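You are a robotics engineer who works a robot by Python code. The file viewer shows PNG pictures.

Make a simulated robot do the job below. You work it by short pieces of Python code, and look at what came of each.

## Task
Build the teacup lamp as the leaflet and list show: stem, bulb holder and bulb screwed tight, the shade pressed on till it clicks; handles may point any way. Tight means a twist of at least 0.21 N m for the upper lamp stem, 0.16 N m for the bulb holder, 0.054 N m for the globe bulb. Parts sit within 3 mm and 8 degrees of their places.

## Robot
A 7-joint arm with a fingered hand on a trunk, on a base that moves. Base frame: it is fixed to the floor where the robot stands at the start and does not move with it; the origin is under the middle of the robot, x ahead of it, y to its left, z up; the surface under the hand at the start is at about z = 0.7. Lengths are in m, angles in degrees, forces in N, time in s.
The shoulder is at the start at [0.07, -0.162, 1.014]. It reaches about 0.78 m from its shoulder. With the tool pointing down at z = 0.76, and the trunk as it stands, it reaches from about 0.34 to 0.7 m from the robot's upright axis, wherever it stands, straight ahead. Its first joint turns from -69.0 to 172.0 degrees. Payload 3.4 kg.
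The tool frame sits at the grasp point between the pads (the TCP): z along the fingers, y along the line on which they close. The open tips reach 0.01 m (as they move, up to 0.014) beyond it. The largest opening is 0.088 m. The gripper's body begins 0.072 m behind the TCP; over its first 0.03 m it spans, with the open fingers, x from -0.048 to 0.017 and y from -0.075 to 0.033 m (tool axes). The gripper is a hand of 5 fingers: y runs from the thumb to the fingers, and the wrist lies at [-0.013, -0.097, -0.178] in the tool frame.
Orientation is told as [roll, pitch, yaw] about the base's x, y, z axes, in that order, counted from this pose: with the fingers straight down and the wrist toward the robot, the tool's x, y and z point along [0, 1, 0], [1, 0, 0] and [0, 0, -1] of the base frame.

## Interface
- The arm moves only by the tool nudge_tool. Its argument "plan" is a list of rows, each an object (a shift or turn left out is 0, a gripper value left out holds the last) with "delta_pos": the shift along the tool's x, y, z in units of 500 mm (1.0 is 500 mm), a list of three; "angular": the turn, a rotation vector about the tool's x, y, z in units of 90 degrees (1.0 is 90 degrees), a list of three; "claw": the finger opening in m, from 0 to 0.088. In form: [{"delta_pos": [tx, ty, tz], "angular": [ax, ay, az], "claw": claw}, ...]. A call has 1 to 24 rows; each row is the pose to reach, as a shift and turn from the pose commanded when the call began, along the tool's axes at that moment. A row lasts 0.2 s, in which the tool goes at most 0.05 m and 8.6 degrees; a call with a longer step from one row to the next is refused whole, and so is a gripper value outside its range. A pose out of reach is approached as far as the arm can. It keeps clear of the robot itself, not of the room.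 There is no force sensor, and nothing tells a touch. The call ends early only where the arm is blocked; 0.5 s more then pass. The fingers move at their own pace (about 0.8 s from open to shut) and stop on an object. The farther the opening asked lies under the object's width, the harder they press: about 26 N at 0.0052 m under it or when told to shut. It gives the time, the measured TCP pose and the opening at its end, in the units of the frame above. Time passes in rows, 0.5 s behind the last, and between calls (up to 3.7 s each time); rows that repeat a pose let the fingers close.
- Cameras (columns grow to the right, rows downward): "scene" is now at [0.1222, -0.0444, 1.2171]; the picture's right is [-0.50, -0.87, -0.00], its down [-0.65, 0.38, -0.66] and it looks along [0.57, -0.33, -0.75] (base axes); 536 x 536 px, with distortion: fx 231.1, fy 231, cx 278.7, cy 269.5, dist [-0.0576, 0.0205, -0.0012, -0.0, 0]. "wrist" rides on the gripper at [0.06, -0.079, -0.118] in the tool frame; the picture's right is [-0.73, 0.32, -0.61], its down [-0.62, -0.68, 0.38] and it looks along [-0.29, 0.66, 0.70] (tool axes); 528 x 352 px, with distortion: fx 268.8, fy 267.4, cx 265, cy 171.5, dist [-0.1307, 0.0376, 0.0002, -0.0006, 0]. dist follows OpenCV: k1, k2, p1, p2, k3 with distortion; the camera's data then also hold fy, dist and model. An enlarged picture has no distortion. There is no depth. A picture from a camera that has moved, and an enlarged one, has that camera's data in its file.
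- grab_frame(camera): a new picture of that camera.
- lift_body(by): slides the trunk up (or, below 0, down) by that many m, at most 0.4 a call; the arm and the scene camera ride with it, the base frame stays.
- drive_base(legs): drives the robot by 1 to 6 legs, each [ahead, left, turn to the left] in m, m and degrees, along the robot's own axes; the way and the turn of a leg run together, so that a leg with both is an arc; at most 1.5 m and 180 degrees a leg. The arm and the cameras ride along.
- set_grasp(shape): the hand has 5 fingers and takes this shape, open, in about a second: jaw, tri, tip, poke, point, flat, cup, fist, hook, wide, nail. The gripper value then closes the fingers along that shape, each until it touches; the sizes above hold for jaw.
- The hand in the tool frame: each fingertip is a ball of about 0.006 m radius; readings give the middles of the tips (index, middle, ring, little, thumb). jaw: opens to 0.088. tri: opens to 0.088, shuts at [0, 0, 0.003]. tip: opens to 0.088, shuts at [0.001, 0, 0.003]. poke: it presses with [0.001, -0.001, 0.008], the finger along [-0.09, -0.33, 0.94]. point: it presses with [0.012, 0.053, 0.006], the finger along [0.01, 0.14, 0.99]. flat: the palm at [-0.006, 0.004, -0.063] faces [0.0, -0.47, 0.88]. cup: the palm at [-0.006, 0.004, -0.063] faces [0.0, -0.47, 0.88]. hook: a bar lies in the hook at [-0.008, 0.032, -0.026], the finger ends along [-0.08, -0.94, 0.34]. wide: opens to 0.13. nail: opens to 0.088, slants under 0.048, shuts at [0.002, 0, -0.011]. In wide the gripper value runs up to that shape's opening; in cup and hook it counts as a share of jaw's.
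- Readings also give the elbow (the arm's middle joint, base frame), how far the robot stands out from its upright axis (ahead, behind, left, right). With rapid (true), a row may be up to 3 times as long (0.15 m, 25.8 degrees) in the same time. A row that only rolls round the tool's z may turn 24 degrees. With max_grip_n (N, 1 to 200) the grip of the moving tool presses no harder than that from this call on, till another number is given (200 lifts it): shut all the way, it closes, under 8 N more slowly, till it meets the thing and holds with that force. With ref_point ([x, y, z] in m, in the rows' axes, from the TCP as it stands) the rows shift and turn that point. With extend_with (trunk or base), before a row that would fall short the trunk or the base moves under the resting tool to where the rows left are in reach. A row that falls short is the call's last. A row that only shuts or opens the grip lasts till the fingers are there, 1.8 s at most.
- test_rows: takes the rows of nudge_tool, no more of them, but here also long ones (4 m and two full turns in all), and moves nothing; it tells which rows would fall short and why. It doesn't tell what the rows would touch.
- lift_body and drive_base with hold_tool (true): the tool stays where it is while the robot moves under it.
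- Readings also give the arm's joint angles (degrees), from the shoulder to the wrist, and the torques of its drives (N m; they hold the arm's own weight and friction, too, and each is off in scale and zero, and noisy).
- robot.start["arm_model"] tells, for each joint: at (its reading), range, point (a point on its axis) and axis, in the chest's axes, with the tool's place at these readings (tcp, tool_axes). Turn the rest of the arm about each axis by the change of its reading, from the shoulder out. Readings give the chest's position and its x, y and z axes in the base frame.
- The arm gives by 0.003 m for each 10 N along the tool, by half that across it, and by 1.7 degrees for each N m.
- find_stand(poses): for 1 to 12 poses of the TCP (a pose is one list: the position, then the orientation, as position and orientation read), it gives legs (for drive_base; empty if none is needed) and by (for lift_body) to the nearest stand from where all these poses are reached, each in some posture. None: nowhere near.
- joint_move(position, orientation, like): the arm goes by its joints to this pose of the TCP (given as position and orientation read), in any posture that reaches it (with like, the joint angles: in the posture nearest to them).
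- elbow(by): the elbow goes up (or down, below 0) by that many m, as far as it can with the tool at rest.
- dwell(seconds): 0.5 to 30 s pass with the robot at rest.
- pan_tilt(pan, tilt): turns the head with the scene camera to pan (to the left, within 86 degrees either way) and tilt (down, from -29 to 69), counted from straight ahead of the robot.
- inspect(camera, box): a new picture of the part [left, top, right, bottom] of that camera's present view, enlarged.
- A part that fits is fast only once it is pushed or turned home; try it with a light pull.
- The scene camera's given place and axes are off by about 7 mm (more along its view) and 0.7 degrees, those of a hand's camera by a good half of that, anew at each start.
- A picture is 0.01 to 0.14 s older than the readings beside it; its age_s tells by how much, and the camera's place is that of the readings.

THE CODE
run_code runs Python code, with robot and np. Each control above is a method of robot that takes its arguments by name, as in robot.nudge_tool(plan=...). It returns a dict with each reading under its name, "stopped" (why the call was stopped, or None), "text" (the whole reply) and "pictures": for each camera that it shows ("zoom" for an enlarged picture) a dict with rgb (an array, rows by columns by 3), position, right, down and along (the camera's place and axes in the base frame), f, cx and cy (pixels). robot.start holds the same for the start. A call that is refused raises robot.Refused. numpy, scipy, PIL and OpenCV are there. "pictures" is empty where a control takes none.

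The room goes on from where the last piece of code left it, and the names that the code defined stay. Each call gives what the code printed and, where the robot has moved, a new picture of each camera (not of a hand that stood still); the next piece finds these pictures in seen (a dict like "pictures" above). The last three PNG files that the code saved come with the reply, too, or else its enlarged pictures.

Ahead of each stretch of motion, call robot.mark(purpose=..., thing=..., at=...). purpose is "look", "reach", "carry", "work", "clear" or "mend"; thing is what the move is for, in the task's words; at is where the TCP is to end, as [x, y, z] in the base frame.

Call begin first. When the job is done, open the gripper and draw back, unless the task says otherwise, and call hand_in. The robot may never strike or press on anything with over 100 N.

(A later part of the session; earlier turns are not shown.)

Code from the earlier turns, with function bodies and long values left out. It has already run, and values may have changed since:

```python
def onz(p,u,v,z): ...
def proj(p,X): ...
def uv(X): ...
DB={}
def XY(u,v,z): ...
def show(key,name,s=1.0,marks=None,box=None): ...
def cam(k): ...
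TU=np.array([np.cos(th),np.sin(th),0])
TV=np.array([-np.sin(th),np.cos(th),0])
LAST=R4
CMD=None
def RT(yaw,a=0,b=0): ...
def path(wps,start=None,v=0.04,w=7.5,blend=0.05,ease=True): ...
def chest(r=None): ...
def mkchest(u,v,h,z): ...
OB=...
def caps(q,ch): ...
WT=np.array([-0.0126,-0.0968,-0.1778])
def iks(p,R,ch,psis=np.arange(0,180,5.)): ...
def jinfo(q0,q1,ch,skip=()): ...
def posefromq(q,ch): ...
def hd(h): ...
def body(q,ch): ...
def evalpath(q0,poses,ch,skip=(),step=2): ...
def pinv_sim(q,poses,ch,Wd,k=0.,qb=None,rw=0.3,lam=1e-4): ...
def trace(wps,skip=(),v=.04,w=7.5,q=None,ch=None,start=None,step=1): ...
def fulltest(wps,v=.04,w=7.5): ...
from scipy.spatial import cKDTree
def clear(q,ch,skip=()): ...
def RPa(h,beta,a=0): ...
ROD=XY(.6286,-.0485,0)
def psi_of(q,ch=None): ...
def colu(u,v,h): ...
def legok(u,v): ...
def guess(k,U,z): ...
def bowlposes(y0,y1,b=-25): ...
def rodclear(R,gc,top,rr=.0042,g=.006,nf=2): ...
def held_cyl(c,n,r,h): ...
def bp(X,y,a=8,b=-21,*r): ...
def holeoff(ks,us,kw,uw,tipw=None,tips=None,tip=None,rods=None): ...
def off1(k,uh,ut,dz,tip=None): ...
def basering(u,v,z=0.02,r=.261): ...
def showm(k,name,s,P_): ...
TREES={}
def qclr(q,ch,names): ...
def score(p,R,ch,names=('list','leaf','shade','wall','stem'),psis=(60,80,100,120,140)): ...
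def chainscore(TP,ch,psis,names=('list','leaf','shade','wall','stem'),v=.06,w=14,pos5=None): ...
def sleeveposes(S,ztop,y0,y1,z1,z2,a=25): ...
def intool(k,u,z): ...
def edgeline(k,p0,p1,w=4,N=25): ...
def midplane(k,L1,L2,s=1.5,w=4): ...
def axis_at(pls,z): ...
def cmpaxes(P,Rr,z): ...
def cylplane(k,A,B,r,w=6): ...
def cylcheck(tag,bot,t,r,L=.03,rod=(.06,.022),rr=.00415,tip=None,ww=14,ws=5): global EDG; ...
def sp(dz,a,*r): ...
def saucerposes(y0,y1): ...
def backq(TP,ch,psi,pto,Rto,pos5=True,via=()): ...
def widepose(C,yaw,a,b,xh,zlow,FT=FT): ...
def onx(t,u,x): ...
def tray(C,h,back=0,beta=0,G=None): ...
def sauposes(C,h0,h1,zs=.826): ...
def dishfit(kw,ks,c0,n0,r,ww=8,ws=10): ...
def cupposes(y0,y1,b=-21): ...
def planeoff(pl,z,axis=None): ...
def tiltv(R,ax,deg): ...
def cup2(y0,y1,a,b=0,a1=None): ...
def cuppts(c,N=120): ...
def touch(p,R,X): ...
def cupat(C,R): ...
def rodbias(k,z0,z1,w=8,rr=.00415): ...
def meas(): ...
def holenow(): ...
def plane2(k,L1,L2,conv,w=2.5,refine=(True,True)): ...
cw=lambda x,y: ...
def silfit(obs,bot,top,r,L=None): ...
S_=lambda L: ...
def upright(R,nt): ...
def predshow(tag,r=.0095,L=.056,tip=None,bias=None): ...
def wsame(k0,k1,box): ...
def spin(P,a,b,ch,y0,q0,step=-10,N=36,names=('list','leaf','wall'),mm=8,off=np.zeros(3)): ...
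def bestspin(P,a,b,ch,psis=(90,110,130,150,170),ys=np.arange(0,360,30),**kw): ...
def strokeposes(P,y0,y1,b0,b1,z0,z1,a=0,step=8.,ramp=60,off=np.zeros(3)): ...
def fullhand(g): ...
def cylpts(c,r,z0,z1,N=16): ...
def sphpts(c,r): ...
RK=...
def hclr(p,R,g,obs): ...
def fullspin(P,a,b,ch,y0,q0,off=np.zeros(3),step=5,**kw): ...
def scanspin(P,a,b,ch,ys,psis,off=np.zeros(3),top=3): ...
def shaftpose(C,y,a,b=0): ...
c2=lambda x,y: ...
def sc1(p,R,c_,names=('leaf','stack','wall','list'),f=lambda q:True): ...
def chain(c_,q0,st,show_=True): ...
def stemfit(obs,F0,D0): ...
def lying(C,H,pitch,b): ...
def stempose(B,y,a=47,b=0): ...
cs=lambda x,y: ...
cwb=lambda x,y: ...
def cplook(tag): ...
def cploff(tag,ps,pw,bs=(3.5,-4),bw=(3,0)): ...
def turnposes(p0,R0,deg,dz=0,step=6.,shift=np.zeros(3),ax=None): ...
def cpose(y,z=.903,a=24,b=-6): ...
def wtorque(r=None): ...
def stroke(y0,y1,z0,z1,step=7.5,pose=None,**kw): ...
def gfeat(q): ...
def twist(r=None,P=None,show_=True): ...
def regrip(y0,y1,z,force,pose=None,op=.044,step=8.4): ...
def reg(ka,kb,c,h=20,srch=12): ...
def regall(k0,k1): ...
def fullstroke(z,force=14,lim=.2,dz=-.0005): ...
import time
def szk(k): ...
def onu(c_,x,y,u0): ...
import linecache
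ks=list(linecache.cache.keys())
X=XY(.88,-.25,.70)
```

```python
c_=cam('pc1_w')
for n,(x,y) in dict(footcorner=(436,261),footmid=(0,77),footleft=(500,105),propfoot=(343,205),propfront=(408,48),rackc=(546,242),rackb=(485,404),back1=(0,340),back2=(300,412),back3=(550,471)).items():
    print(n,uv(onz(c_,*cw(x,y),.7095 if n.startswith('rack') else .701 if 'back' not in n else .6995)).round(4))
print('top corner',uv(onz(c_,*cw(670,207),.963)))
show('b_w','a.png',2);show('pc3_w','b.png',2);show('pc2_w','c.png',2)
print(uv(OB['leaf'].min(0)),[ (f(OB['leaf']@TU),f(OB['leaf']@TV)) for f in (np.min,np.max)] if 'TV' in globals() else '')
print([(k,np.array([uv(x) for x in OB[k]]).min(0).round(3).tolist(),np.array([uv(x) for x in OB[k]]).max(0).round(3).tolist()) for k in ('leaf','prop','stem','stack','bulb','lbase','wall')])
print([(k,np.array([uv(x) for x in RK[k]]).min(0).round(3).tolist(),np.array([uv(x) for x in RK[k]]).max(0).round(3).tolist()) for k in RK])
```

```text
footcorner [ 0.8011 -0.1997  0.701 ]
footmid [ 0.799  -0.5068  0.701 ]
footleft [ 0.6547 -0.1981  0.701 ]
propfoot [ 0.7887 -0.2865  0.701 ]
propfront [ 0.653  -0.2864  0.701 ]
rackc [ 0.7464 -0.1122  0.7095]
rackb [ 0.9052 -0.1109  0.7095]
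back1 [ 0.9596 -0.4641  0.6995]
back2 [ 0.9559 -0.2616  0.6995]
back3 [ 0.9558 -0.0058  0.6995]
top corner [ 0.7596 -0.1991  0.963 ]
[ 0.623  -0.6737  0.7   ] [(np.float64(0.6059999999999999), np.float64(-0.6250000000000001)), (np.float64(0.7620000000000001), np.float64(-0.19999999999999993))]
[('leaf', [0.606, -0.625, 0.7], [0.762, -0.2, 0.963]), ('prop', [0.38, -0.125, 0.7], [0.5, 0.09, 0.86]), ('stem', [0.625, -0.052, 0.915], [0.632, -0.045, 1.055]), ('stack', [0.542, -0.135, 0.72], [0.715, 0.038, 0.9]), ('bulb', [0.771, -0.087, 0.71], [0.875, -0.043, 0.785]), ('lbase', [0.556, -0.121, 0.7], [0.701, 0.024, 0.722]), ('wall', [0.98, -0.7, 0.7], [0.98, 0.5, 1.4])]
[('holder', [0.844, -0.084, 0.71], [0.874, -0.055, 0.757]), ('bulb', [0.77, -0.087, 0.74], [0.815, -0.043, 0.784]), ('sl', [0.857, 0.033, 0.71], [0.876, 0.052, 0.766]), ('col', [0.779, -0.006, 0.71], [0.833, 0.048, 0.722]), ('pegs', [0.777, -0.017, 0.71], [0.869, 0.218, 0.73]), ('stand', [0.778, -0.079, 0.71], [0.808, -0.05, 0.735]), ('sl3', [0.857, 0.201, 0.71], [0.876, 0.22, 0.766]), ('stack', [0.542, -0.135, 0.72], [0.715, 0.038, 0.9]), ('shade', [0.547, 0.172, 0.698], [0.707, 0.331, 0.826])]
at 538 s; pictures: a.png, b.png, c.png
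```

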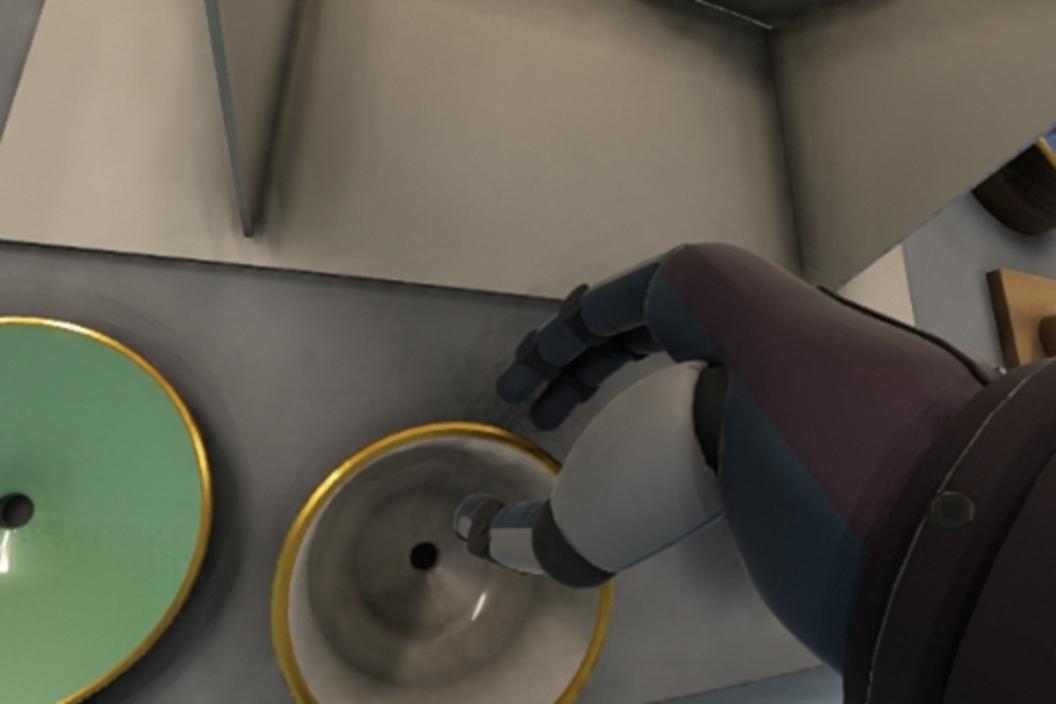

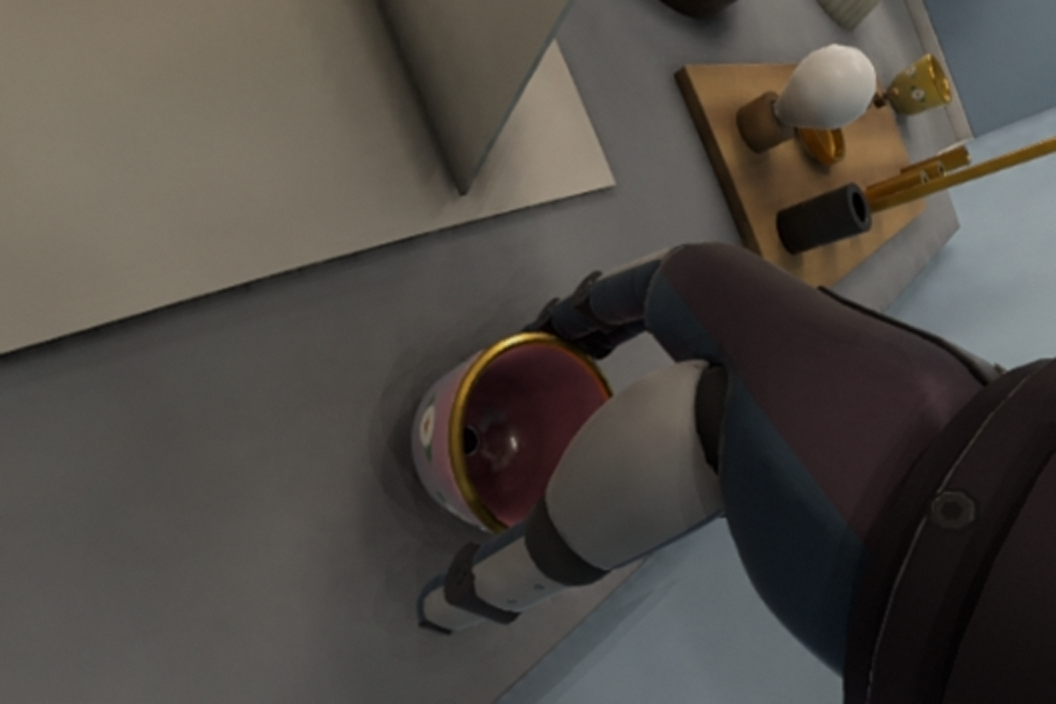

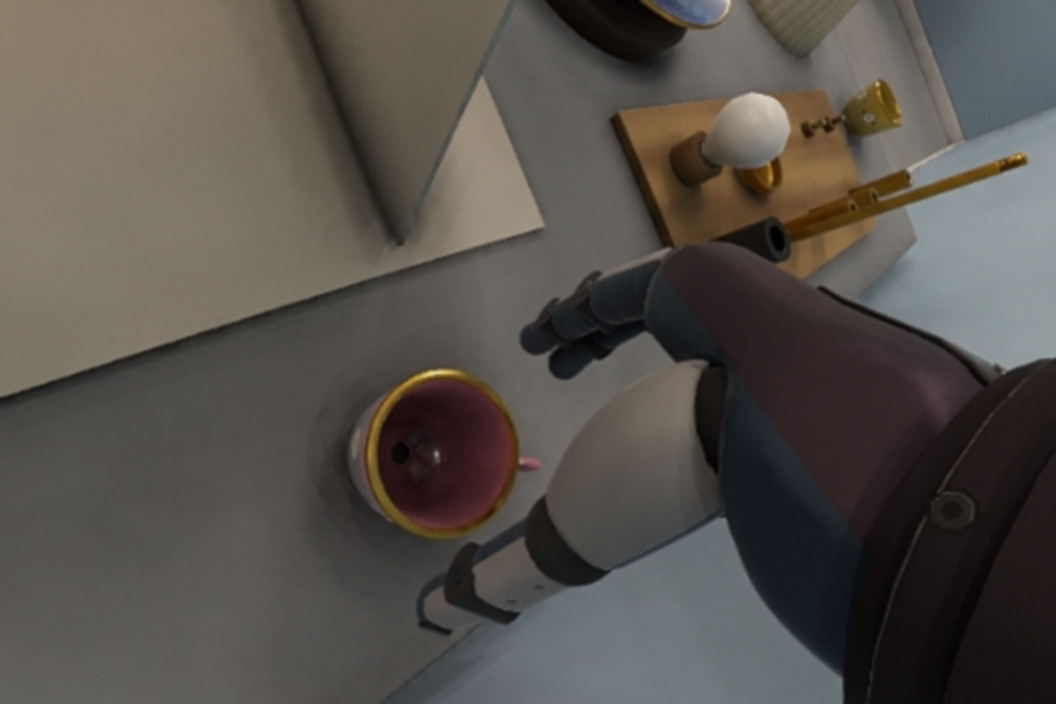

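```python
def grid3(f,*rs): return np.array([f(*a) for a in __import__('itertools').product(*rs)])
LB=grid3(lambda s,v:XY(.606+.154*s,v,.70+.263*s),np.linspace(0,1,32),np.linspace(-.625,-.199,44))
def propt(v): return np.array([XY(*(np.array([.606,.70])*(1-a-b)+a*np.array([.79,.70])+b*np.array([.606+.154*.7,.70+.263*.7]))[:1],v,(.70*(1-b)+b*(.70+.263*.7))) for a in np.linspace(0,1,14) for b in np.linspace(0,1,14) if a+b<=1.001])
OB['leaf']=np.vstack([LB,propt(-.287),propt(-.537)])
RACK=grid3(lambda u,v:XY(u,v,.71),np.linspace(.746,.905,20),np.linspace(-.111,.0,14))
FM=lambda g:np.array([-.002,.006+.044*g/.088,.003])
def scoop(C,r,z,h,beta=22,g=.02,ang=180,a=0):
    R=RPa(h,beta,a);return np.r_[(C+r*hd(ang))[:2],z]-R@FM(g),R
obs=dict(leaf=OB['leaf'],bulb=RK['bulb'],holder=RK['holder'],stand=RK['stand'],rack=RACK,stack=OB['stack'])
for vc in (-.17,-.19,-.21,-.23,-.26):
  for h in (0,-10,-20,-30,-40):
    C=XY(.919,vc,.7);o={}
    for r,ang in ((.07,180+h/3),(.03,180+h)):
        for k,x in hclr(*scoop(C,r,.707,h,ang=ang),.02,obs).items(): o[k]=min(o.get(k,9),x)
    print(vc,h,{k:round(x*1000) for k,x in o.items() if k not in('wall','floor')},round((o['floor']+.0105)*1000,1))
```

```text
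-0.17 0 {'leaf': -1, 'bulb': 40, 'holder': 44, 'stand': 46, 'rack': 18, 'stack': 58} 1.1
-0.17 -10 {'leaf': 23, 'bulb': 23, 'holder': 30, 'stand': 29, 'rack': 6, 'stack': 44} 1.1
-0.17 -20 {'leaf': 17, 'bulb': 7, 'holder': 14, 'stand': 13, 'rack': 3, 'stack': 37} 1.1
-0.17 -30 {'leaf': 23, 'bulb': -6, 'holder': -4, 'stand': 2, 'rack': 0, 'stack': 38} 1.1
-0.17 -40 {'leaf': 40, 'bulb': -12, 'holder': -17, 'stand': -3, 'rack': -2, 'stack': 47} 1.1
-0.19 0 {'leaf': -19, 'bulb': 60, 'holder': 64, 'stand': 66, 'rack': 36, 'stack': 72} 1.1
-0.19 -10 {'leaf': 5, 'bulb': 43, 'holder': 49, 'stand': 49, 'rack': 20, 'stack': 56} 1.1
-0.19 -20 {'leaf': 17, 'bulb': 26, 'holder': 32, 'stand': 33, 'rack': 8, 'stack': 47} 1.1
-0.19 -30 {'leaf': 15, 'bulb': 13, 'holder': 14, 'stand': 21, 'rack': 5, 'stack': 45} 1.1
-0.19 -40 {'leaf': 25, 'bulb': 5, 'holder': 0, 'stand': 14, 'rack': 2, 'stack': 50} 1.1
-0.21 0 {'leaf': -31, 'bulb': 79, 'holder': 83, 'stand': 86, 'rack': 55, 'stack': 88} 1.1
-0.21 -10 {'leaf': -13, 'bulb': 62, 'holder': 69, 'stand': 69, 'rack': 38, 'stack': 70} 1.1
-0.21 -20 {'leaf': 12, 'bulb': 46, 'holder': 51, 'stand': 53, 'rack': 23, 'stack': 58} 1.1
-0.21 -30 {'leaf': 14, 'bulb': 33, 'holder': 33, 'stand': 41, 'rack': 12, 'stack': 53} 1.1
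-0.21 -40 {'leaf': 15, 'bulb': 21, 'holder': 20, 'stand': 32, 'rack': 6, 'stack': 56} 1.1
-0.23 0 {'leaf': -31, 'bulb': 99, 'holder': 103, 'stand': 106, 'rack': 74, 'stack': 104} 1.1
-0.23 -10 {'leaf': -27, 'bulb': 82, 'holder': 88, 'stand': 89, 'rack': 57, 'stack': 85} 1.1
-0.23 -20 {'leaf': -5, 'bulb': 66, 'holder': 70, 'stand': 73, 'rack': 42, 'stack': 71} 1.1
-0.23 -30 {'leaf': 14, 'bulb': 51, 'holder': 53, 'stand': 61, 'rack': 29, 'stack': 64} 1.1
-0.23 -40 {'leaf': 14, 'bulb': 37, 'holder': 40, 'stand': 52, 'rack': 19, 'stack': 65} 1.1
-0.26 0 {'leaf': -31, 'bulb': 129, 'holder': 133, 'stand': 136, 'rack': 104, 'stack': 126} 1.1
-0.26 -10 {'leaf': -27, 'bulb': 110, 'holder': 117, 'stand': 118, 'rack': 87, 'stack': 109} 1.1
-0.26 -20 {'leaf': -21, 'bulb': 93, 'holder': 99, 'stand': 103, 'rack': 71, 'stack': 93} 1.1
-0.26 -30 {'leaf': -3, 'bulb': 78, 'holder': 83, 'stand': 91, 'rack': 57, 'stack': 83} 1.1
-0.26 -40 {'leaf': 14, 'bulb': 64, 'holder': 70, 'stand': 81, 'rack': 46, 'stack': 80} 1.1
at 538 s; pictures: none, as the robot has not moved
```

```python
CW=XY(.919,-.197,.70)
NM=('leaf','wall','stem','stack','list')
def best(poses,ch,psis=np.arange(30,171,10.),names=NM,f=lambda q:True):
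    """best psi/branch valid for all the poses"""
    S={}
    for i,(p,R) in enumerate(poses):
        for psi,q,m in iks(p,R,ch,psis):
            if q[1]>88 or m<3 or not f(q): continue
            c=qclr2(q,ch,names);s=min(m,600*c,300*body(q,ch),3*(q[1]+5),q[3]-8)
            S.setdefault((psi,q[5]>0),{})[i]=(s,c,q)
    o=[(round(min(x[0] for x in d.values()),1),int(k[0]),round(min(x[1] for x in d.values()),3),[d[i][2].round().tolist() for i in (0,len(poses)-1)]) for k,d in S.items() if len(d)==len(poses)]
    return max(o) if o else (-99,)
def qclr2(q,ch,names,parts=('upper','fore','wrist')):
    C={k:v for k,v in caps(q,ch).items() if k in parts};P_=np.vstack([A+np.linspace(0,1,12)[:,None]*(B-A) for A,B,r in C.values()]);r=np.repeat([c[2] for c in C.values()],12);o=9
    for n in names:
        if TREES.get(n,(None,))[0] is not OB[n]: TREES[n]=(OB[n],cKDTree(OB[n]))
        o=min(o,(TREES[n][1].query(P_)[0]-r).min())
    return o
PB=[scoop(CW,.07,.707,-22,ang=173),scoop(CW,.03,.707,-22,ang=158)]
res=[];t0=time.time()
for z in (1.14,1.2,1.26,1.32):
  for v in (-.18,-.11,-.04,.03,.1):
    for u,h in ((.30,37),(.32,20),(.26,55),(.33,0)):
        if colu(u,v,h)>.272 or legok(u,v)<.03: continue
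        res.append((best(PB,mkchest(u,v,h,z)),u,v,h,z))
print(time.time()-t0)
for r in sorted(res,key=lambda x:-x[0][0])[:12]: print(r)
```

```text
3.3318090438842773
((np.float64(11.4), 170, np.float64(0.019), [[20.0, 70.0, -104.0, 68.0, 3.0, -27.0, -13.0], [26.0, 67.0, -111.0, 56.0, 12.0, -18.0, -19.0]]), 0.26, 0.03, 55, 1.26)
((np.float64(11.2), 170, np.float64(0.019), [[29.0, 53.0, -117.0, 51.0, 16.0, -25.0, -15.0], [27.0, 47.0, -117.0, 31.0, 40.0, -13.0, -38.0]]), 0.26, -0.04, 55, 1.32)
((np.float64(9.9), 170, np.float64(0.017), [[45.0, 81.0, -128.0, 84.0, 5.0, -31.0, -14.0], [52.0, 78.0, -135.0, 74.0, 11.0, -23.0, -18.0]]), 0.26, 0.03, 55, 1.2)
((np.float64(9.6), 30, np.float64(0.016), [[5.0, 16.0, -0.0, 55.0, -8.0, -37.0, -131.0], [17.0, 17.0, -4.0, 39.0, -7.0, -32.0, -130.0]]), 0.32, 0.03, 20, 1.32)
((np.float64(9.5), 170, np.float64(0.016), [[41.0, 46.0, -134.0, 52.0, 30.0, -28.0, -16.0], [37.0, 42.0, -131.0, 34.0, 53.0, -18.0, -40.0]]), 0.26, -0.11, 55, 1.32)
((np.float64(9.4), 170, np.float64(0.016), [[45.0, 65.0, -131.0, 73.0, 14.0, -33.0, -12.0], [46.0, 62.0, -132.0, 62.0, 22.0, -24.0, -19.0]]), 0.26, -0.04, 55, 1.26)
((np.float64(5.6), 160, np.float64(0.009), [[45.0, 39.0, -134.0, 49.0, 44.0, -31.0, -27.0], [40.0, 34.0, -130.0, 26.0, 70.0, -22.0, -58.0]]), 0.26, -0.18, 55, 1.32)
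((np.float64(4.3), 30, np.float64(0.007), [[9.0, 15.0, -14.0, 55.0, -14.0, -43.0, -115.0], [20.0, 14.0, -16.0, 38.0, -12.0, -37.0, -116.0]]), 0.32, -0.04, 20, 1.32)
((np.float64(3.7), 160, np.float64(0.006), [[58.0, 76.0, -135.0, 89.0, 16.0, -39.0, -23.0], [61.0, 74.0, -137.0, 79.0, 24.0, -31.0, -29.0]]), 0.26, -0.04, 55, 1.2)
((np.float64(3.6), 160, np.float64(0.006), [[52.0, 59.0, -133.0, 74.0, 25.0, -38.0, -19.0], [52.0, 57.0, -132.0, 63.0, 34.0, -30.0, -30.0]]), 0.26, -0.11, 55, 1.26)
((np.float64(2.9), 40, np.float64(0.005), [[17.0, 19.0, -36.0, 66.0, -1.0, -53.0, -122.0], [26.0, 15.0, -38.0, 52.0, 2.0, -48.0, -124.0]]), 0.33, 0.03, 0, 1.26)
((np.float64(0.9), 150, np.float64(0.001), [[63.0, 41.0, -142.0, 76.0, 17.0, -40.0, -30.0], [63.0, 38.0, -142.0, 66.0, 25.0, -32.0, -38.0]]), 0.32, 0.03, 20, 1.26)
at 538 s; pictures: none, as the robot has not moved
```

```python
res=[];t0=time.time()
for hh in (-20,-30):
 CWx=XY(.919,-.193 if hh==-20 else -.21,.7);PB=[scoop(CWx,.07,.707,hh,ang=180+hh/3),scoop(CWx,.03,.707,hh,ang=180+hh)]
 for z in (1.14,1.2,1.26):
  for v in (-.04,.03,.08,.13):
    for u,h in ((.295,37),(.26,55),(.24,70),(.21,88),(.19,105)):
        if colu(u,v,h)>.274 or legok(u,v)<.025: continue
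        res.append((best(PB,mkchest(u,v,h,z)),u,v,h,z,hh))
print(time.time()-t0)
for r in sorted(res,key=lambda x:-x[0][0])[:16]: print(r)
```

```text
4.906663417816162
((np.float64(15.4), 170, np.float64(0.026), [[5.0, 83.0, -88.0, 77.0, 9.0, -25.0, -16.0], [27.0, 79.0, -109.0, 66.0, 20.0, -17.0, -25.0]]), 0.26, 0.08, 55, 1.2, -30)
((np.float64(14.7), 170, np.float64(0.025), [[-4.0, 71.0, -79.0, 63.0, 22.0, -25.0, -18.0], [4.0, 67.0, -87.0, 48.0, 42.0, -16.0, -37.0]]), 0.24, -0.04, 70, 1.26, -30)
((np.float64(14.7), 170, np.float64(0.025), [[24.0, 70.0, -108.0, 66.0, 15.0, -27.0, -15.0], [28.0, 65.0, -113.0, 52.0, 29.0, -18.0, -28.0]]), 0.26, 0.03, 55, 1.26, -30)
((np.float64(13.4), 170, np.float64(0.022), [[-19.0, 83.0, -64.0, 81.0, 20.0, -30.0, -16.0], [4.0, 81.0, -87.0, 69.0, 33.0, -22.0, -27.0]]), 0.24, -0.04, 70, 1.2, -30)
((np.float64(12.6), 170, np.float64(0.021), [[47.0, 63.0, -133.0, 71.0, 24.0, -32.0, -12.0], [46.0, 60.0, -133.0, 58.0, 36.0, -24.0, -25.0]]), 0.26, -0.04, 55, 1.26, -30)
((np.float64(12.1), 170, np.float64(0.02), [[-1.0, 71.0, -82.0, 62.0, -8.0, -21.0, -11.0], [9.0, 67.0, -93.0, 48.0, -5.0, -11.0, -11.0]]), 0.26, 0.08, 55, 1.26, -20)
((np.float64(11.8), 80, np.float64(0.02), [[-47.0, 26.0, 55.0, 63.0, 28.0, -46.0, -115.0], [-43.0, 36.0, 52.0, 46.0, 35.0, -41.0, -122.0]]), 0.21, -0.04, 88, 1.2, -30)
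((np.float64(11.6), 160, np.float64(0.019), [[45.0, 63.0, -125.0, 70.0, 14.0, -31.0, -25.0], [47.0, 58.0, -127.0, 58.0, 26.0, -23.0, -34.0]]), 0.295, 0.08, 37, 1.26, -30)
((np.float64(11.4), 170, np.float64(0.019), [[-10.0, 83.0, -73.0, 79.0, -5.0, -26.0, -14.0], [18.0, 81.0, -100.0, 69.0, -0.0, -18.0, -15.0]]), 0.26, 0.08, 55, 1.2, -20)
((np.float64(11.1), 170, np.float64(0.018), [[-9.0, 71.0, -73.0, 66.0, 7.0, -26.0, -14.0], [0.0, 69.0, -83.0, 53.0, 17.0, -16.0, -22.0]]), 0.24, -0.04, 70, 1.26, -20)
((np.float64(11.0), 170, np.float64(0.018), [[20.0, 71.0, -104.0, 68.0, 1.0, -27.0, -13.0], [26.0, 67.0, -110.0, 56.0, 8.0, -18.0, -17.0]]), 0.26, 0.03, 55, 1.26, -20)
((np.float64(10.9), 90, np.float64(0.018), [[-51.0, 31.0, 44.0, 67.0, -143.0, 35.0, 48.0], [-46.0, 39.0, 41.0, 55.0, -134.0, 32.0, 42.0]]), 0.24, 0.08, 70, 1.2, -20)
((np.float64(10.9), 80, np.float64(0.018), [[-44.0, 30.0, 44.0, 73.0, 24.0, -48.0, -115.0], [-39.0, 38.0, 41.0, 61.0, 29.0, -44.0, -118.0]]), 0.24, 0.03, 70, 1.2, -30)
((np.float64(10.8), 170, np.float64(0.018), [[4.0, 70.0, -87.0, 59.0, 9.0, -20.0, -17.0], [13.0, 65.0, -97.0, 44.0, 29.0, -11.0, -35.0]]), 0.26, 0.08, 55, 1.26, -30)
((np.float64(10.6), 80, np.float64(0.018), [[-36.0, 30.0, 39.0, 57.0, 26.0, -32.0, -129.0], [-29.0, 38.0, 33.0, 42.0, 36.0, -27.0, -137.0]]), 0.24, 0.03, 70, 1.26, -20)
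((np.float64(10.2), 160, np.float64(0.017), [[13.0, 82.0, -89.0, 83.0, 18.0, -33.0, -27.0], [32.0, 79.0, -108.0, 72.0, 29.0, -26.0, -36.0]]), 0.26, 0.03, 55, 1.2, -30)
at 538 s; pictures: none, as the robot has not moved
```

```python
GS=XY(.8812,-.5945,.7035)
def idx(g): return np.array([.005,.006+.043*g/.088,.0028])
def dragp(H,yaw,a,b,g=.05,dz=.0015): R=RT(yaw,a,b);return H+[0,0,dz]-R@idx(g),R
res=[];t0=time.time()
for yaw,b in ((90,-30),(90,-45),(140,-45),(40,-40)):
 PA=[dragp(GS,yaw,-12,b),dragp(XY(.895,-.40,.7035),yaw,-12,b),dragp(XY(.905,-.2,.7035),yaw,-12,b)]
 for z in (1.14,1.2):
  for v in (-.34,-.27,-.2):
    for u,h in ((.295,37),(.26,55),(.32,20)):
        if colu(u,v,h)>.274 or legok(u,v)<.025: continue
        res.append((best(PA,mkchest(u,v,h,z),psis=np.arange(90,171,20.)),u,v,h,z,yaw,b))
print(time.time()-t0)
for r in sorted(res,key=lambda x:-x[0][0])[:10]: print(r)
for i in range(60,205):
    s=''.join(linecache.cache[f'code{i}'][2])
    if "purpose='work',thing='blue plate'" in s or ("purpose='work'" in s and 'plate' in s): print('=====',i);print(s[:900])
```

```text
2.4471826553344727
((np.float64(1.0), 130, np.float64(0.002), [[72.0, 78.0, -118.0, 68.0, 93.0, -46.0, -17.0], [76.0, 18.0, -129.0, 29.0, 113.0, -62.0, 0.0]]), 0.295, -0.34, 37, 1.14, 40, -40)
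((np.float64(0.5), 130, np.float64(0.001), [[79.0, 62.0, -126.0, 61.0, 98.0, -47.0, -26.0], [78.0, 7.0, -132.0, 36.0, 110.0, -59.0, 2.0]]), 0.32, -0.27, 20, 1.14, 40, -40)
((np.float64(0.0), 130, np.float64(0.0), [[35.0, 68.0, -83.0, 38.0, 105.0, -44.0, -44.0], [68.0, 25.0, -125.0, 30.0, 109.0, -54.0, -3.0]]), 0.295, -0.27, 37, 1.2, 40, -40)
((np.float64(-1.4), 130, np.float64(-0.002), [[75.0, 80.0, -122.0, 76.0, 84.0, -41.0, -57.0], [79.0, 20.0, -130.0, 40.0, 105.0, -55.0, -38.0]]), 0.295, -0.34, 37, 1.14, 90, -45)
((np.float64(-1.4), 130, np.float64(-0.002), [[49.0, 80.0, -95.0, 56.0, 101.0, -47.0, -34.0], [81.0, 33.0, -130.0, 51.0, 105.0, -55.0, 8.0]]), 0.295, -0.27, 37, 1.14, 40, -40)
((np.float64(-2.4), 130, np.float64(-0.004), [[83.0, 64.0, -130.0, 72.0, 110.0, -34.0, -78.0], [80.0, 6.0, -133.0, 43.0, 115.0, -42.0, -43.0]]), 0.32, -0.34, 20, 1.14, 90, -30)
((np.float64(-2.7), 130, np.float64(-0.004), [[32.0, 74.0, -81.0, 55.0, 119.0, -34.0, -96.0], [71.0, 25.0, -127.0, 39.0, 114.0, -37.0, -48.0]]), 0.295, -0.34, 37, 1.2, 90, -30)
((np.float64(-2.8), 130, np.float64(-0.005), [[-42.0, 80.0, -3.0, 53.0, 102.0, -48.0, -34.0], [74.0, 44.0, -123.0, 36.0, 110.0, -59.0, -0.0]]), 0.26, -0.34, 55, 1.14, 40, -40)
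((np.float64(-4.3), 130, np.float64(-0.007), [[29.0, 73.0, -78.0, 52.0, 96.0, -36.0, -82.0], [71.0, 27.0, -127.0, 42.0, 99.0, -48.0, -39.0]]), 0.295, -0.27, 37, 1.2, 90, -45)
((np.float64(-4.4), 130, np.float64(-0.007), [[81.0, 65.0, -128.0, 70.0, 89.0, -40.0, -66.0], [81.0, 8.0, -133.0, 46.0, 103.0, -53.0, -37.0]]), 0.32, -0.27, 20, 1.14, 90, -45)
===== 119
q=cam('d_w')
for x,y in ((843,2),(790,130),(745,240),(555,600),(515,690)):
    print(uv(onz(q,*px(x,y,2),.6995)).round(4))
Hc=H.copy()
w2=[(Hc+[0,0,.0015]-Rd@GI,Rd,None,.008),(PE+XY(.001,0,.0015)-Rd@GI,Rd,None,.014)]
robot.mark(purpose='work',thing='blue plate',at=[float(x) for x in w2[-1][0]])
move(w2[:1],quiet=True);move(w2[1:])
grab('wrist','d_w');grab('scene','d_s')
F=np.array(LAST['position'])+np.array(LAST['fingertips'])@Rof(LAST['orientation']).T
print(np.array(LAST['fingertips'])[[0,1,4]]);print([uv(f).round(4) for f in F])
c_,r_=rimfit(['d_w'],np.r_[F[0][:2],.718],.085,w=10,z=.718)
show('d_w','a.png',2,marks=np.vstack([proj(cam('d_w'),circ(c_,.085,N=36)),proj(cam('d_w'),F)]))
at 538 s; pictures: none, as the robot has not moved
```

```python
rng=np.random.default_rng(1)
TL=cKDTree(OB['leaf'])
def handok(p,R,g,H0):
    H=fullhand(g);Pw=p+H[:,:3]@R.T;c=min((TL.query(Pw)[0]-H[:,3]).min(),(.972-Pw@TU-H[:,3]).min())
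    r=np.hypot(*(Pw-H0)[:,:2].T);surf=np.where(r<.062,.7035+.0101*np.minimum(r/.056,1)**1.3,.6995);hz=Pw[:,2]-H[:,3]-surf
    return c,hz[18:].min()
cand=[]
for yaw in range(0,360,15):
  for a in (-25,-15,-5,5,15,25):
    for b in (-15,-25,-35,-45):
        p,R=dragp(GS,yaw,a,b,g=.075);c,hz=handok(p,R,.075,GS);w=uv(p+R@WT)
        if c>.014 and hz>0.0005 and w[0]>.885: cand.append((yaw,a,b,round(c,3),round(hz,4),w.round(3).tolist()))
print(len(cand))
res=[];t0=time.time()
for yaw,a,b,c,hz,w in cand:
    P1=[dragp(GS,yaw,a,b,g=.075)]
    res.append((max((best(P1,mkchest(u,v,h,z),psis=(120,140,160)),u,v,h,z) for u,v,h in ((.295,-.34,37),(.32,-.34,20)) for z in (1.14,1.2)),yaw,a,b,c,hz,w))
print(time.time()-t0)
for r in sorted(res,key=lambda x:-x[0][0][0])[:14]: print(r)
```

```text
0
5.4836273193359375e-06
at 538 s; pictures: none, as the robot has not moved
```

```python
print(np.array(LAST['fingertips']),LAST['grip_width'])
for yaw,a,b in ((90,-12,-40),(90,12,-40),(90,-25,-30),(90,25,-30),(140,15,-45),(140,-15,-45)):
    p,R=dragp(GS,yaw,a,b,g=.075);H=fullhand(.075);Pw=p+H[:,:3]@R.T
    print(yaw,a,b,np.round(handok(p,R,.075,GS),4),uv(p+R@WT).round(3),'tips z',Pw[[17,35,53],2].round(4),Pw[:18,2].round(3)[-8:])
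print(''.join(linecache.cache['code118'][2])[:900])
```

```text
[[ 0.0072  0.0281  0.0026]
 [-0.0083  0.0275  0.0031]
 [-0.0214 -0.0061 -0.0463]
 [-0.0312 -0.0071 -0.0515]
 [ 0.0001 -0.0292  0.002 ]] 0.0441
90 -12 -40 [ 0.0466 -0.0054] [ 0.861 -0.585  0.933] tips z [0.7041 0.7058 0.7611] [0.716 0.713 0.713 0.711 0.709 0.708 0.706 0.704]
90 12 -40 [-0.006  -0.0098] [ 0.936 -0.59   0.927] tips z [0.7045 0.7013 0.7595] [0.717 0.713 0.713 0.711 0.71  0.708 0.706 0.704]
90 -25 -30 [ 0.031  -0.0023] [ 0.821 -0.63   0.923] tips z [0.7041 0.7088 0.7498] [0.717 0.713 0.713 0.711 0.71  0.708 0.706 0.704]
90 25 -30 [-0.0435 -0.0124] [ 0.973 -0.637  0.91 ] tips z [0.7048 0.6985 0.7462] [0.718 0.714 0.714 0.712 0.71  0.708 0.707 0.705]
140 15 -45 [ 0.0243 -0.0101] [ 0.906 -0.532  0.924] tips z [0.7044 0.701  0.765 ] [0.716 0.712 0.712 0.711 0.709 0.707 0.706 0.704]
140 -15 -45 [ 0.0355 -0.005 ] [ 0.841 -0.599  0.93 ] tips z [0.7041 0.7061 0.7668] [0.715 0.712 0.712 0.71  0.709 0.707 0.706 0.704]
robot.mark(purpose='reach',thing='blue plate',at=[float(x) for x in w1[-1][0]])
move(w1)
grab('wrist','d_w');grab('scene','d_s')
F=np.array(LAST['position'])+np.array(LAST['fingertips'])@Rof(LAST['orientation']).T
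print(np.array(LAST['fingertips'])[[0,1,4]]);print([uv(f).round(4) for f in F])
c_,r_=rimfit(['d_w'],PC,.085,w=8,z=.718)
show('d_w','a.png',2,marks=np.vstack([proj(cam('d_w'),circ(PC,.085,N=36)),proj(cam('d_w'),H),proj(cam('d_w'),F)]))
at 538 s; pictures: none, as the robot has not moved
```

```python
PT=np.array([.012,.052,0.])
def pointhand():
    def chain(pts,rs): return np.array([np.r_[np.array(a)*(1-t)+np.array(b)*t,r0*(1-t)+r1*t] for (a,b),(r0,r1) in zip(zip(pts,pts[1:]),zip(rs,rs[1:])) for t in np.linspace(0,1,6)])
    H=[chain([(.008,.027,-.066),(.011,.046,-.034),tuple(PT)],[.01,.008,.006])]
    for x in (-.009,-.023,-.038): H.append(chain([(x,.027,-.066),(x,.022,-.022),(x,0,-.025)],[.01,.01,.008]))
    H.append(chain([(0,-.022,-.078),(0,-.03,-.04),(0,-.01,-.02)],[.016,.012,.008]))
    return np.vstack(H+[fullhand(.03)[-40:]])
HP=pointhand()
def pp_(H,yaw,a,b,dz=.0025): R=RT(yaw,a,b);return H+[0,0,dz]-R@PT,R
def phok(p,R):
    Pw=p+HP[:,:3]@R.T;return min((TL.query(Pw)[0]-HP[:,3]).min(),(.972-Pw@TU-HP[:,3]).min())
cand=[]
for yaw in range(30,220,20):
  for a in (-25,-15,-5,5,15,25):
    for b in (-15,-25,-35,-45,-55):
        p,R=pp_(GS,yaw,a,b);c=phok(p,R);w=uv(p+R@WT)
        if c>.018 and w[0]>.885 and w[1]>-.61: cand.append((yaw,a,b,round(c,3),w.round(3).tolist()))
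print(len(cand))
res=[];t0=time.time()
for yaw,a,b,c,w in cand:
    P1=[pp_(GS,yaw,a,b)]
    res.append((max((best(P1,mkchest(u,v,h,z),psis=(120,140,160)),u,v,h,z) for u,v,h in ((.295,-.34,37),(.32,-.34,20)) for z in (1.14,1.2)),yaw,a,b,c,w))
print(time.time()-t0)
for r in sorted(res,key=lambda x:-x[0][0][0])[:16]: print(r)
```

```text
24
1.4612634181976318
(((np.float64(18.2), 140, np.float64(0.03), [[63.0, 65.0, -120.0, 50.0, 110.0, -43.0, -107.0], [63.0, 65.0, -120.0, 50.0, 110.0, -43.0, -107.0]]), 0.295, -0.34, 37, 1.2), 130, 5, -45, np.float64(0.029), [0.9, -0.555, 0.935])
(((np.float64(18.1), 140, np.float64(0.03), [[64.0, 63.0, -122.0, 50.0, 97.0, -51.0, -30.0], [64.0, 63.0, -122.0, 50.0, 97.0, -51.0, -30.0]]), 0.295, -0.34, 37, 1.2), 50, -15, -55, np.float64(0.024), [0.903, -0.534, 0.93])
(((np.float64(17.7), 140, np.float64(0.029), [[64.0, 66.0, -121.0, 53.0, -64.0, 44.0, 9.0], [64.0, 66.0, -121.0, 53.0, -64.0, 44.0, 9.0]]), 0.295, -0.34, 37, 1.2), 190, 5, -35, np.float64(0.024), [0.895, -0.551, 0.935])
(((np.float64(17.5), 140, np.float64(0.029), [[64.0, 61.0, -123.0, 50.0, 94.0, -54.0, -14.0], [64.0, 61.0, -123.0, 50.0, 94.0, -54.0, -14.0]]), 0.295, -0.34, 37, 1.2), 30, -25, -55, np.float64(0.024), [0.903, -0.521, 0.926])
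(((np.float64(17.3), 140, np.float64(0.029), [[65.0, 63.0, -123.0, 52.0, 96.0, -46.0, -72.0], [65.0, 63.0, -123.0, 52.0, 96.0, -46.0, -72.0]]), 0.295, -0.34, 37, 1.2), 110, 5, -55, np.float64(0.029), [0.899, -0.526, 0.928])
(((np.float64(17.2), 140, np.float64(0.029), [[60.0, 67.0, -117.0, 49.0, 112.0, -44.0, -58.0], [60.0, 67.0, -117.0, 49.0, 112.0, -44.0, -58.0]]), 0.295, -0.34, 37, 1.2), 70, -5, -45, np.float64(0.027), [0.897, -0.577, 0.938])
(((np.float64(17.1), 140, np.float64(0.029), [[58.0, 66.0, -115.0, 45.0, 115.0, -48.0, -42.0], [58.0, 66.0, -115.0, 45.0, 115.0, -48.0, -42.0]]), 0.295, -0.34, 37, 1.2), 50, -5, -45, np.float64(0.024), [0.902, -0.584, 0.938])
(((np.float64(16.9), 140, np.float64(0.028), [[63.0, 69.0, -120.0, 55.0, 102.0, -45.0, -14.0], [63.0, 69.0, -120.0, 55.0, 102.0, -45.0, -14.0]]), 0.295, -0.34, 37, 1.2), 30, -15, -45, np.float64(0.03), [0.888, -0.565, 0.937])
(((np.float64(16.8), 140, np.float64(0.028), [[62.0, 69.0, -119.0, 53.0, 109.0, -40.0, -74.0], [62.0, 69.0, -119.0, 53.0, 109.0, -40.0, -74.0]]), 0.295, -0.34, 37, 1.2), 90, -5, -45, np.float64(0.033), [0.89, -0.573, 0.938])
(((np.float64(16.7), 140, np.float64(0.028), [[64.0, 60.0, -123.0, 50.0, 95.0, -49.0, -83.0], [64.0, 60.0, -123.0, 50.0, 95.0, -49.0, -83.0]]), 0.295, -0.34, 37, 1.2), 130, 15, -55, np.float64(0.027), [0.902, -0.511, 0.923])
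(((np.float64(16.6), 140, np.float64(0.028), [[56.0, 66.0, -113.0, 42.0, 118.0, -51.0, -27.0], [56.0, 66.0, -113.0, 42.0, 118.0, -51.0, -27.0]]), 0.295, -0.34, 37, 1.2), 30, -5, -45, np.float64(0.026), [0.904, -0.592, 0.938])
(((np.float64(16.6), 140, np.float64(0.028), [[66.0, 65.0, -124.0, 56.0, 93.0, -44.0, -56.0], [66.0, 65.0, -124.0, 56.0, 93.0, -44.0, -56.0]]), 0.295, -0.34, 37, 1.2), 90, -5, -55, np.float64(0.033), [0.89, -0.533, 0.931])
(((np.float64(16.6), 140, np.float64(0.028), [[57.0, 67.0, -114.0, 44.0, -47.0, 46.0, 5.0], [57.0, 67.0, -114.0, 44.0, -47.0, 46.0, 5.0]]), 0.295, -0.34, 37, 1.2), 170, -5, -35, np.float64(0.028), [0.902, -0.589, 0.938])
(((np.float64(16.6), 140, np.float64(0.028), [[65.0, 63.0, -124.0, 54.0, 104.0, -45.0, -152.0], [65.0, 63.0, -124.0, 54.0, 104.0, -45.0, -152.0]]), 0.295, -0.34, 37, 1.2), 190, 15, -35, np.float64(0.031), [0.896, -0.521, 0.927])
(((np.float64(16.5), 140, np.float64(0.027), [[63.0, 61.0, -122.0, 48.0, -75.0, 47.0, 66.0], [63.0, 61.0, -122.0, 48.0, -75.0, 47.0, 66.0]]), 0.295, -0.34, 37, 1.2), 150, 15, -45, np.float64(0.024), [0.906, -0.528, 0.928])
(((np.float64(16.2), 140, np.float64(0.027), [[65.0, 68.0, -123.0, 58.0, 105.0, -38.0, -120.0], [65.0, 68.0, -123.0, 58.0, 105.0, -38.0, -120.0]]), 0.295, -0.34, 37, 1.2), 150, 5, -45, np.float64(0.038), [0.885, -0.551, 0.935])
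at 538 s; pictures: none, as the robot has not moved
```

```python
GPs=np.array([-.002,-.002,.0325])
res=[];t0=time.time()
for u,v,h in ((.26,.03,55),(.295,.05,37),(.2,.05,45),(.14,.05,45),(.14,.15,30),(.08,.1,30),(.2,-.1,45),(.14,-.21,32),(.14,-.1,40),(.08,-.2,30)):
  for z in (1.26,1.35,1.45):
    ch_=mkchest(u,v,h,z)
    for hh in (-110,-90,-70,-50,55,70,90,110):
        res.append((best([tray(ROD+[0,0,zz],hh) for zz in (1.07,.912)],ch_,psis=(50,80,110,140,170),names=('leaf','list','shade','wall')),u,v,h,z,hh))
print(time.time()-t0)
for r in sorted(res,key=lambda x:-x[0][0])[:22]: print(r)
```

```text
4.758979797363281
((np.float64(39.3), 80, np.float64(0.079), [[37.0, 58.0, -52.0, 91.0, -74.0, 42.0, -56.0], [32.0, 41.0, -57.0, 58.0, -55.0, 40.0, -93.0]]), 0.08, -0.2, 30, 1.35, 90)
((np.float64(36.6), 110, np.float64(0.079), [[75.0, 67.0, -110.0, 107.0, -55.0, 12.0, -59.0], [44.0, 51.0, -94.0, 77.0, -9.0, 17.0, -119.0]]), 0.14, -0.21, 32, 1.35, 90)
((np.float64(34.7), 80, np.float64(0.079), [[49.0, 64.0, -54.0, 100.0, 106.0, -46.0, 137.0], [33.0, 52.0, -53.0, 80.0, 111.0, -39.0, 111.0]]), 0.08, -0.2, 30, 1.26, 90)
((np.float64(33.0), 110, np.float64(0.079), [[-16.0, 71.0, -25.0, 92.0, -35.0, 29.0, -103.0], [11.0, 45.0, -54.0, 41.0, -17.0, 47.0, -134.0]]), 0.14, -0.1, 40, 1.45, 90)
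((np.float64(30.2), 110, np.float64(0.079), [[53.0, 59.0, -98.0, 91.0, -24.0, 13.0, -100.0], [35.0, 32.0, -91.0, 38.0, 2.0, 36.0, -135.0]]), 0.14, -0.21, 32, 1.45, 90)
((np.float64(30.1), 80, np.float64(0.079), [[-34.0, 58.0, 22.0, 109.0, 106.0, -51.0, 116.0], [-15.0, 47.0, -5.0, 79.0, 113.0, -48.0, 86.0]]), 0.14, -0.1, 40, 1.35, 90)
((np.float64(29.8), 80, np.float64(0.05), [[-34.0, 45.0, 8.0, 107.0, 83.0, -29.0, 130.0], [-13.0, 35.0, -13.0, 64.0, 128.0, -28.0, 70.0]]), 0.14, -0.1, 40, 1.45, 70)
((np.float64(29.7), 50, np.float64(0.049), [[-4.0, 35.0, -17.0, 105.0, -129.0, 39.0, -25.0], [5.0, 24.0, -27.0, 61.0, -83.0, 22.0, -84.0]]), 0.14, -0.21, 32, 1.45, 70)
((np.float64(29.7), 80, np.float64(0.049), [[23.0, 51.0, -53.0, 92.0, -113.0, 20.0, -18.0], [26.0, 28.0, -61.0, 41.0, -24.0, 22.0, -119.0]]), 0.08, -0.2, 30, 1.45, 70)
((np.float64(29.5), 110, np.float64(0.049), [[77.0, 64.0, -113.0, 109.0, 21.0, -12.0, -123.0], [47.0, 49.0, -98.0, 79.0, -97.0, -7.0, -17.0]]), 0.08, -0.2, 30, 1.35, 70)
((np.float64(27.6), 80, np.float64(0.079), [[34.0, 69.0, -43.0, 116.0, -87.0, 43.0, -28.0], [20.0, 56.0, -45.0, 97.0, -84.0, 33.0, -54.0]]), 0.14, -0.21, 32, 1.26, 90)
((np.float64(26.1), 80, np.float64(0.049), [[41.0, 67.0, -50.0, 118.0, -115.0, 39.0, 7.0], [24.0, 54.0, -51.0, 98.0, -118.0, 23.0, -10.0]]), 0.08, -0.2, 30, 1.26, 70)
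((np.float64(25.6), 80, np.float64(0.079), [[-40.0, 40.0, 20.0, 105.0, 100.0, -48.0, 101.0], [-18.0, 33.0, -1.0, 61.0, 117.0, -49.0, 63.0]]), 0.2, -0.1, 45, 1.45, 90)
((np.float64(22.2), 80, np.float64(0.05), [[-38.0, 58.0, 33.0, 90.0, -63.0, 59.0, -76.0], [-11.0, 49.0, 3.0, 56.0, -58.0, 59.0, -105.0]]), 0.08, 0.1, 30, 1.35, 70)
((np.float64(21.9), 140, np.float64(0.05), [[-44.0, 77.0, -23.0, 117.0, -77.0, -22.0, -52.0], [-6.0, 55.0, -63.0, 75.0, -116.0, -28.0, -15.0]]), 0.2, -0.1, 45, 1.45, 70)
((np.float64(21.9), 110, np.float64(0.049), [[74.0, 67.0, -114.0, 122.0, 0.0, -24.0, -105.0], [43.0, 52.0, -99.0, 92.0, -49.0, -16.0, -68.0]]), 0.14, -0.21, 32, 1.35, 70)
((np.float64(20.5), 110, np.float64(0.034), [[99.0, 64.0, -121.0, 97.0, -29.0, 42.0, -85.0], [63.0, 55.0, -101.0, 77.0, -27.0, 40.0, -104.0]]), 0.14, -0.21, 32, 1.26, 110)
((np.float64(20.5), 110, np.float64(0.034), [[10.0, 83.0, -41.0, 91.0, -33.0, 52.0, -103.0], [21.0, 60.0, -60.0, 57.0, -31.0, 58.0, -123.0]]), 0.14, -0.1, 40, 1.35, 110)
((np.float64(20.5), 110, np.float64(0.034), [[93.0, 56.0, -115.0, 77.0, -23.0, 54.0, -92.0], [64.0, 44.0, -101.0, 52.0, -22.0, 56.0, -110.0]]), 0.08, -0.2, 30, 1.26, 110)
((np.float64(20.4), 110, np.float64(0.034), [[76.0, 60.0, -108.0, 88.0, -29.0, 39.0, -95.0], [50.0, 42.0, -95.0, 53.0, -21.0, 47.0, -119.0]]), 0.14, -0.21, 32, 1.35, 110)
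((np.float64(20.4), 80, np.float64(0.079), [[-46.0, 64.0, 42.0, 118.0, 111.0, -54.0, 127.0], [-27.0, 54.0, 9.0, 98.0, 107.0, -49.0, 104.0]]), 0.14, -0.1, 40, 1.26, 90)
((np.float64(20.3), 140, np.float64(0.034), [[41.0, 82.0, -102.0, 90.0, 2.0, 38.0, -142.0], [19.0, 49.0, -85.0, 37.0, 2.0, 58.0, -150.0]]), 0.2, -0.1, 45, 1.45, 110)
at 538 s; pictures: none, as the robot has not moved
```

```python
SA=(.295,-.34,37);chA=mkchest(*SA,1.2)
pA,RA=pp_(GS,130,5,-45)
for psi in (130,140,150):
    for ps_,q,m in iks(pA,RA,chA,[psi]):
        if q[1]<88 and q[5]<0: print(psi,q.round(),round(m),round(qclr2(q,chA,NM),3))
qA=[q for ps_,q,m in iks(pA,RA,chA,[140]) if q[1]<88 and q[5]<0][0]
qA1=pinv_sim(qA,[(pA+[0,0,z],RA) for z in np.linspace(0,.055,5)],chA,None)[-1];print('pre',qA1.round(),qclr2(qA1,chA,NM))
ch=chest();R_=CMD[1];xh=hd(-5+90)
wl=[(CMD[0]+[0,0,.012]-.008*xh,R_,.05,.012),(CMD[0]+[0,0,.04]-.06*xh,RT(5,20,-10),.05,.03)]
Q=trace(wl);print(fulltest(wl))
for p,R,*_ in path(wl): print(round(hclr(p,R,.048,{'stem':OB['stem']})['stem'],3),end=' ')
chU=(np.r_[ch[0][:2],1.45],ch[1]);pj,Rj=posefromq(qA1,chU);print(uv(pj),jinfo(Q[-1],qA1,chU))
for s in np.linspace(0,1,9):
    q=Q[-1]+(qA1-Q[-1])*s;print(uv(posefromq(q,chU)[0]).round(3),sorted((float(x[0]),k,x[1]) for k,x in clear(q,chU).items())[:2])
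```

```text
130 [  54.   67. -103.   50.  100.  -47. -105.] 34 0.024
140 [  63.   65. -120.   50.  110.  -43. -107.] 27 0.03
150 [  70.   63. -136.   50.  121.  -38. -110.] 11 0.034
pre [  75.   74. -122.   63.  100.  -49. -100.] 0.032598462409056506
[ 0.628 -0.051  0.9  ] [ -1.  53. -61. 134. -15. -79. 126.] [(0.009, 'pcup', 'tips'), (0.009, 'stack', 'tips')]
[ 0.628 -0.056  0.906] [ -1.  55. -61. 136. -15. -79. 126.] [(0.015, 'pcup', 'tips'), (0.015, 'stack', 'tips')]
[ 0.627 -0.069  0.915] [ -1.  59. -60. 138. -13. -78. 126.] [(0.019, 'stem', 'tips'), (0.022, 'lamp', 'tips')]
[ 0.625 -0.088  0.926] [ -2.  66. -60. 142. -10. -74. 125.] [(0.029, 'stem', 'tips'), (0.034, 'lamp', 'tips')]
[ 0.624 -0.104  0.934] [ -2.  71. -60. 144.  -7. -71. 124.] [(0.04, 'stem', 'tips'), (0.047, 'lamp', 'tips')]
[ 0.623 -0.109  0.937] [ -2.  73. -60. 144.  -6. -69. 124.] [(0.045, 'stem', 'tips'), (0.052, 'lamp', 'tips')]
would fall short: row 6 (row 6: joint 4 at its end (1 is at the shoulder); short by 0.004 m and 1.0 degrees; the last pose is in reach with the trunk moved by 0.05 m; with extend_with the robot looks 
0.015 0.02 0.022 0.032 0.043 0.047 [ 0.9207 -0.3887  1.046 ] (np.float64(0.107), np.float64(0.972), np.float64(0.477), (-0.002, 'leaf', 'tips'))
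[ 0.623 -0.109  1.067] [(0.045, 'stem', 'tips'), (0.161, 'lamp', 'tips')]
[ 0.638 -0.157  1.016] [(0.086, 'stem', 'palm1'), (0.105, 'leaf', 'tips')]
[ 0.66  -0.208  0.986] [(0.062, 'leaf', 'tips'), (0.097, 'stem', 'cam')]
[ 0.69  -0.254  0.973] [(0.032, 'leaf', 'tips'), (0.124, 'stem', 'cam')]
[ 0.726 -0.293  0.973] [(0.004, 'leaf', 'tips'), (0.165, 'stem', 'cam')]
[ 0.767 -0.325  0.98 ] [(-0.001, 'leaf', 'tips'), (0.156, 'wall', 'fore')]
[ 0.813 -0.35   0.994] [(0.035, 'leaf', 'tips'), (0.108, 'wall', 'fore')]
[ 0.864 -0.37   1.015] [(0.064, 'wall', 'fore'), (0.087, 'leaf', 'tips')]
[ 0.921 -0.389  1.046] [(0.027, 'wall', 'fore'), (0.149, 'leaf', 'tips')]
at 538 s; pictures: scene, wrist
```

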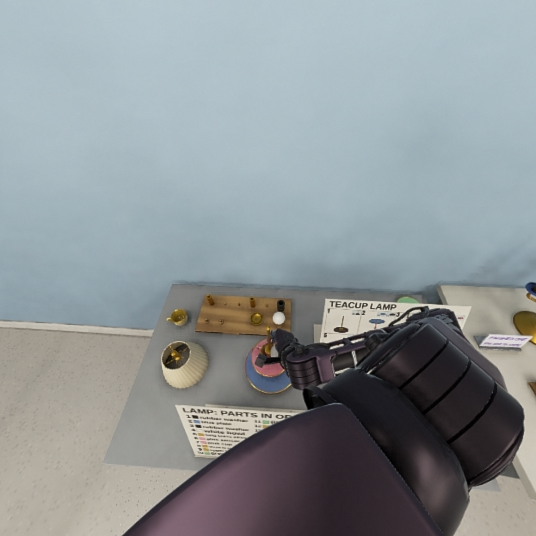

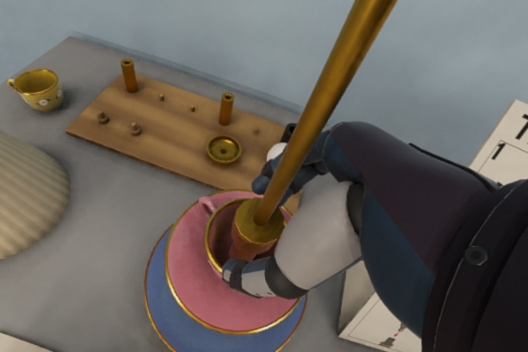

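```python
wl=[(CMD[0]+[0,0,.008]-.008*xh,R_,.05,.012),(CMD[0]+[0,0,.018]-.042*xh+XY(.012,0,0),RT(8,20,-10),.05,.025)]
Q=trace(wl)
print([round(hclr(p,R,.048,{'stem':OB['stem']})['stem'],3) for p,R,*_ in path(wl)])
pU,RU=posefromq(Q[-1],chU)
for mid in ([(XY(.68,-.16,1.08),RT(45,10,-25))],[(XY(.70,-.2,1.08),RT(60,5,-30))],[(XY(.72,-.14,1.08),RT(70,10,-20))]):
    w2=mid+[(pj,Rj)];ps_=path(w2,start=(pU,RU),v=.045,w=8.3);Q2,m,w,e=evalpath(Q[-1],ps_,chU,step=1)
    print(len(ps_),m,w,e,Q2[-1].round(),round(psi_of(Q2[-1])),'minq6',np.abs(Q2[:,5]).min().round(),'q2',Q2[:,1].max().round(),'step',np.abs(np.diff(Q2,axis=0)).max().round())
```

```text
[ 0.628 -0.052  0.9  ] [ -1.  54. -61. 134. -15. -79. 126.] [(0.009, 'pcup', 'tips'), (0.009, 'stack', 'tips')]
[ 0.629 -0.06   0.905] [ -1.  57. -61. 136. -14. -77. 126.] [(0.014, 'pcup', 'tips'), (0.014, 'stack', 'tips')]
[ 0.632 -0.075  0.911] [  0.  62. -61. 137.  -9. -72. 123.] [(0.023, 'pcup', 'tips'), (0.023, 'stack', 'tips')]
[ 0.636 -0.087  0.914] [  1.  67. -61. 138.  -5. -67. 120.] [(0.03, 'stem', 'cam'), (0.031, 'pcup', 'tips')]
[ 0.637 -0.091  0.915] [  2.  69. -61. 138.  -3. -65. 119.] [(0.031, 'stem', 'cam'), (0.033, 'pcup', 'tips')]
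[0.016, 0.022, 0.028, 0.033, 0.034]
19 6 (0.027, 'wall', 'fore') 0.0001 [  33.   74.  -60.   63.   79.  -63. -100.] 108 minq6 46.0 q2 86.0 step 16.0
19 6 (0.027, 'wall', 'fore') 0.0002 [  32.   74.  -59.   63.   79.  -63. -100.] 108 minq6 46.0 q2 87.0 step 15.0
19 7 (0.027, 'wall', 'fore') 0.0001 [  37.   75.  -66.   63.   82.  -61. -100.] 110 minq6 40.0 q2 82.0 step 16.0
at 538 s; pictures: none, as the robot has not moved
```

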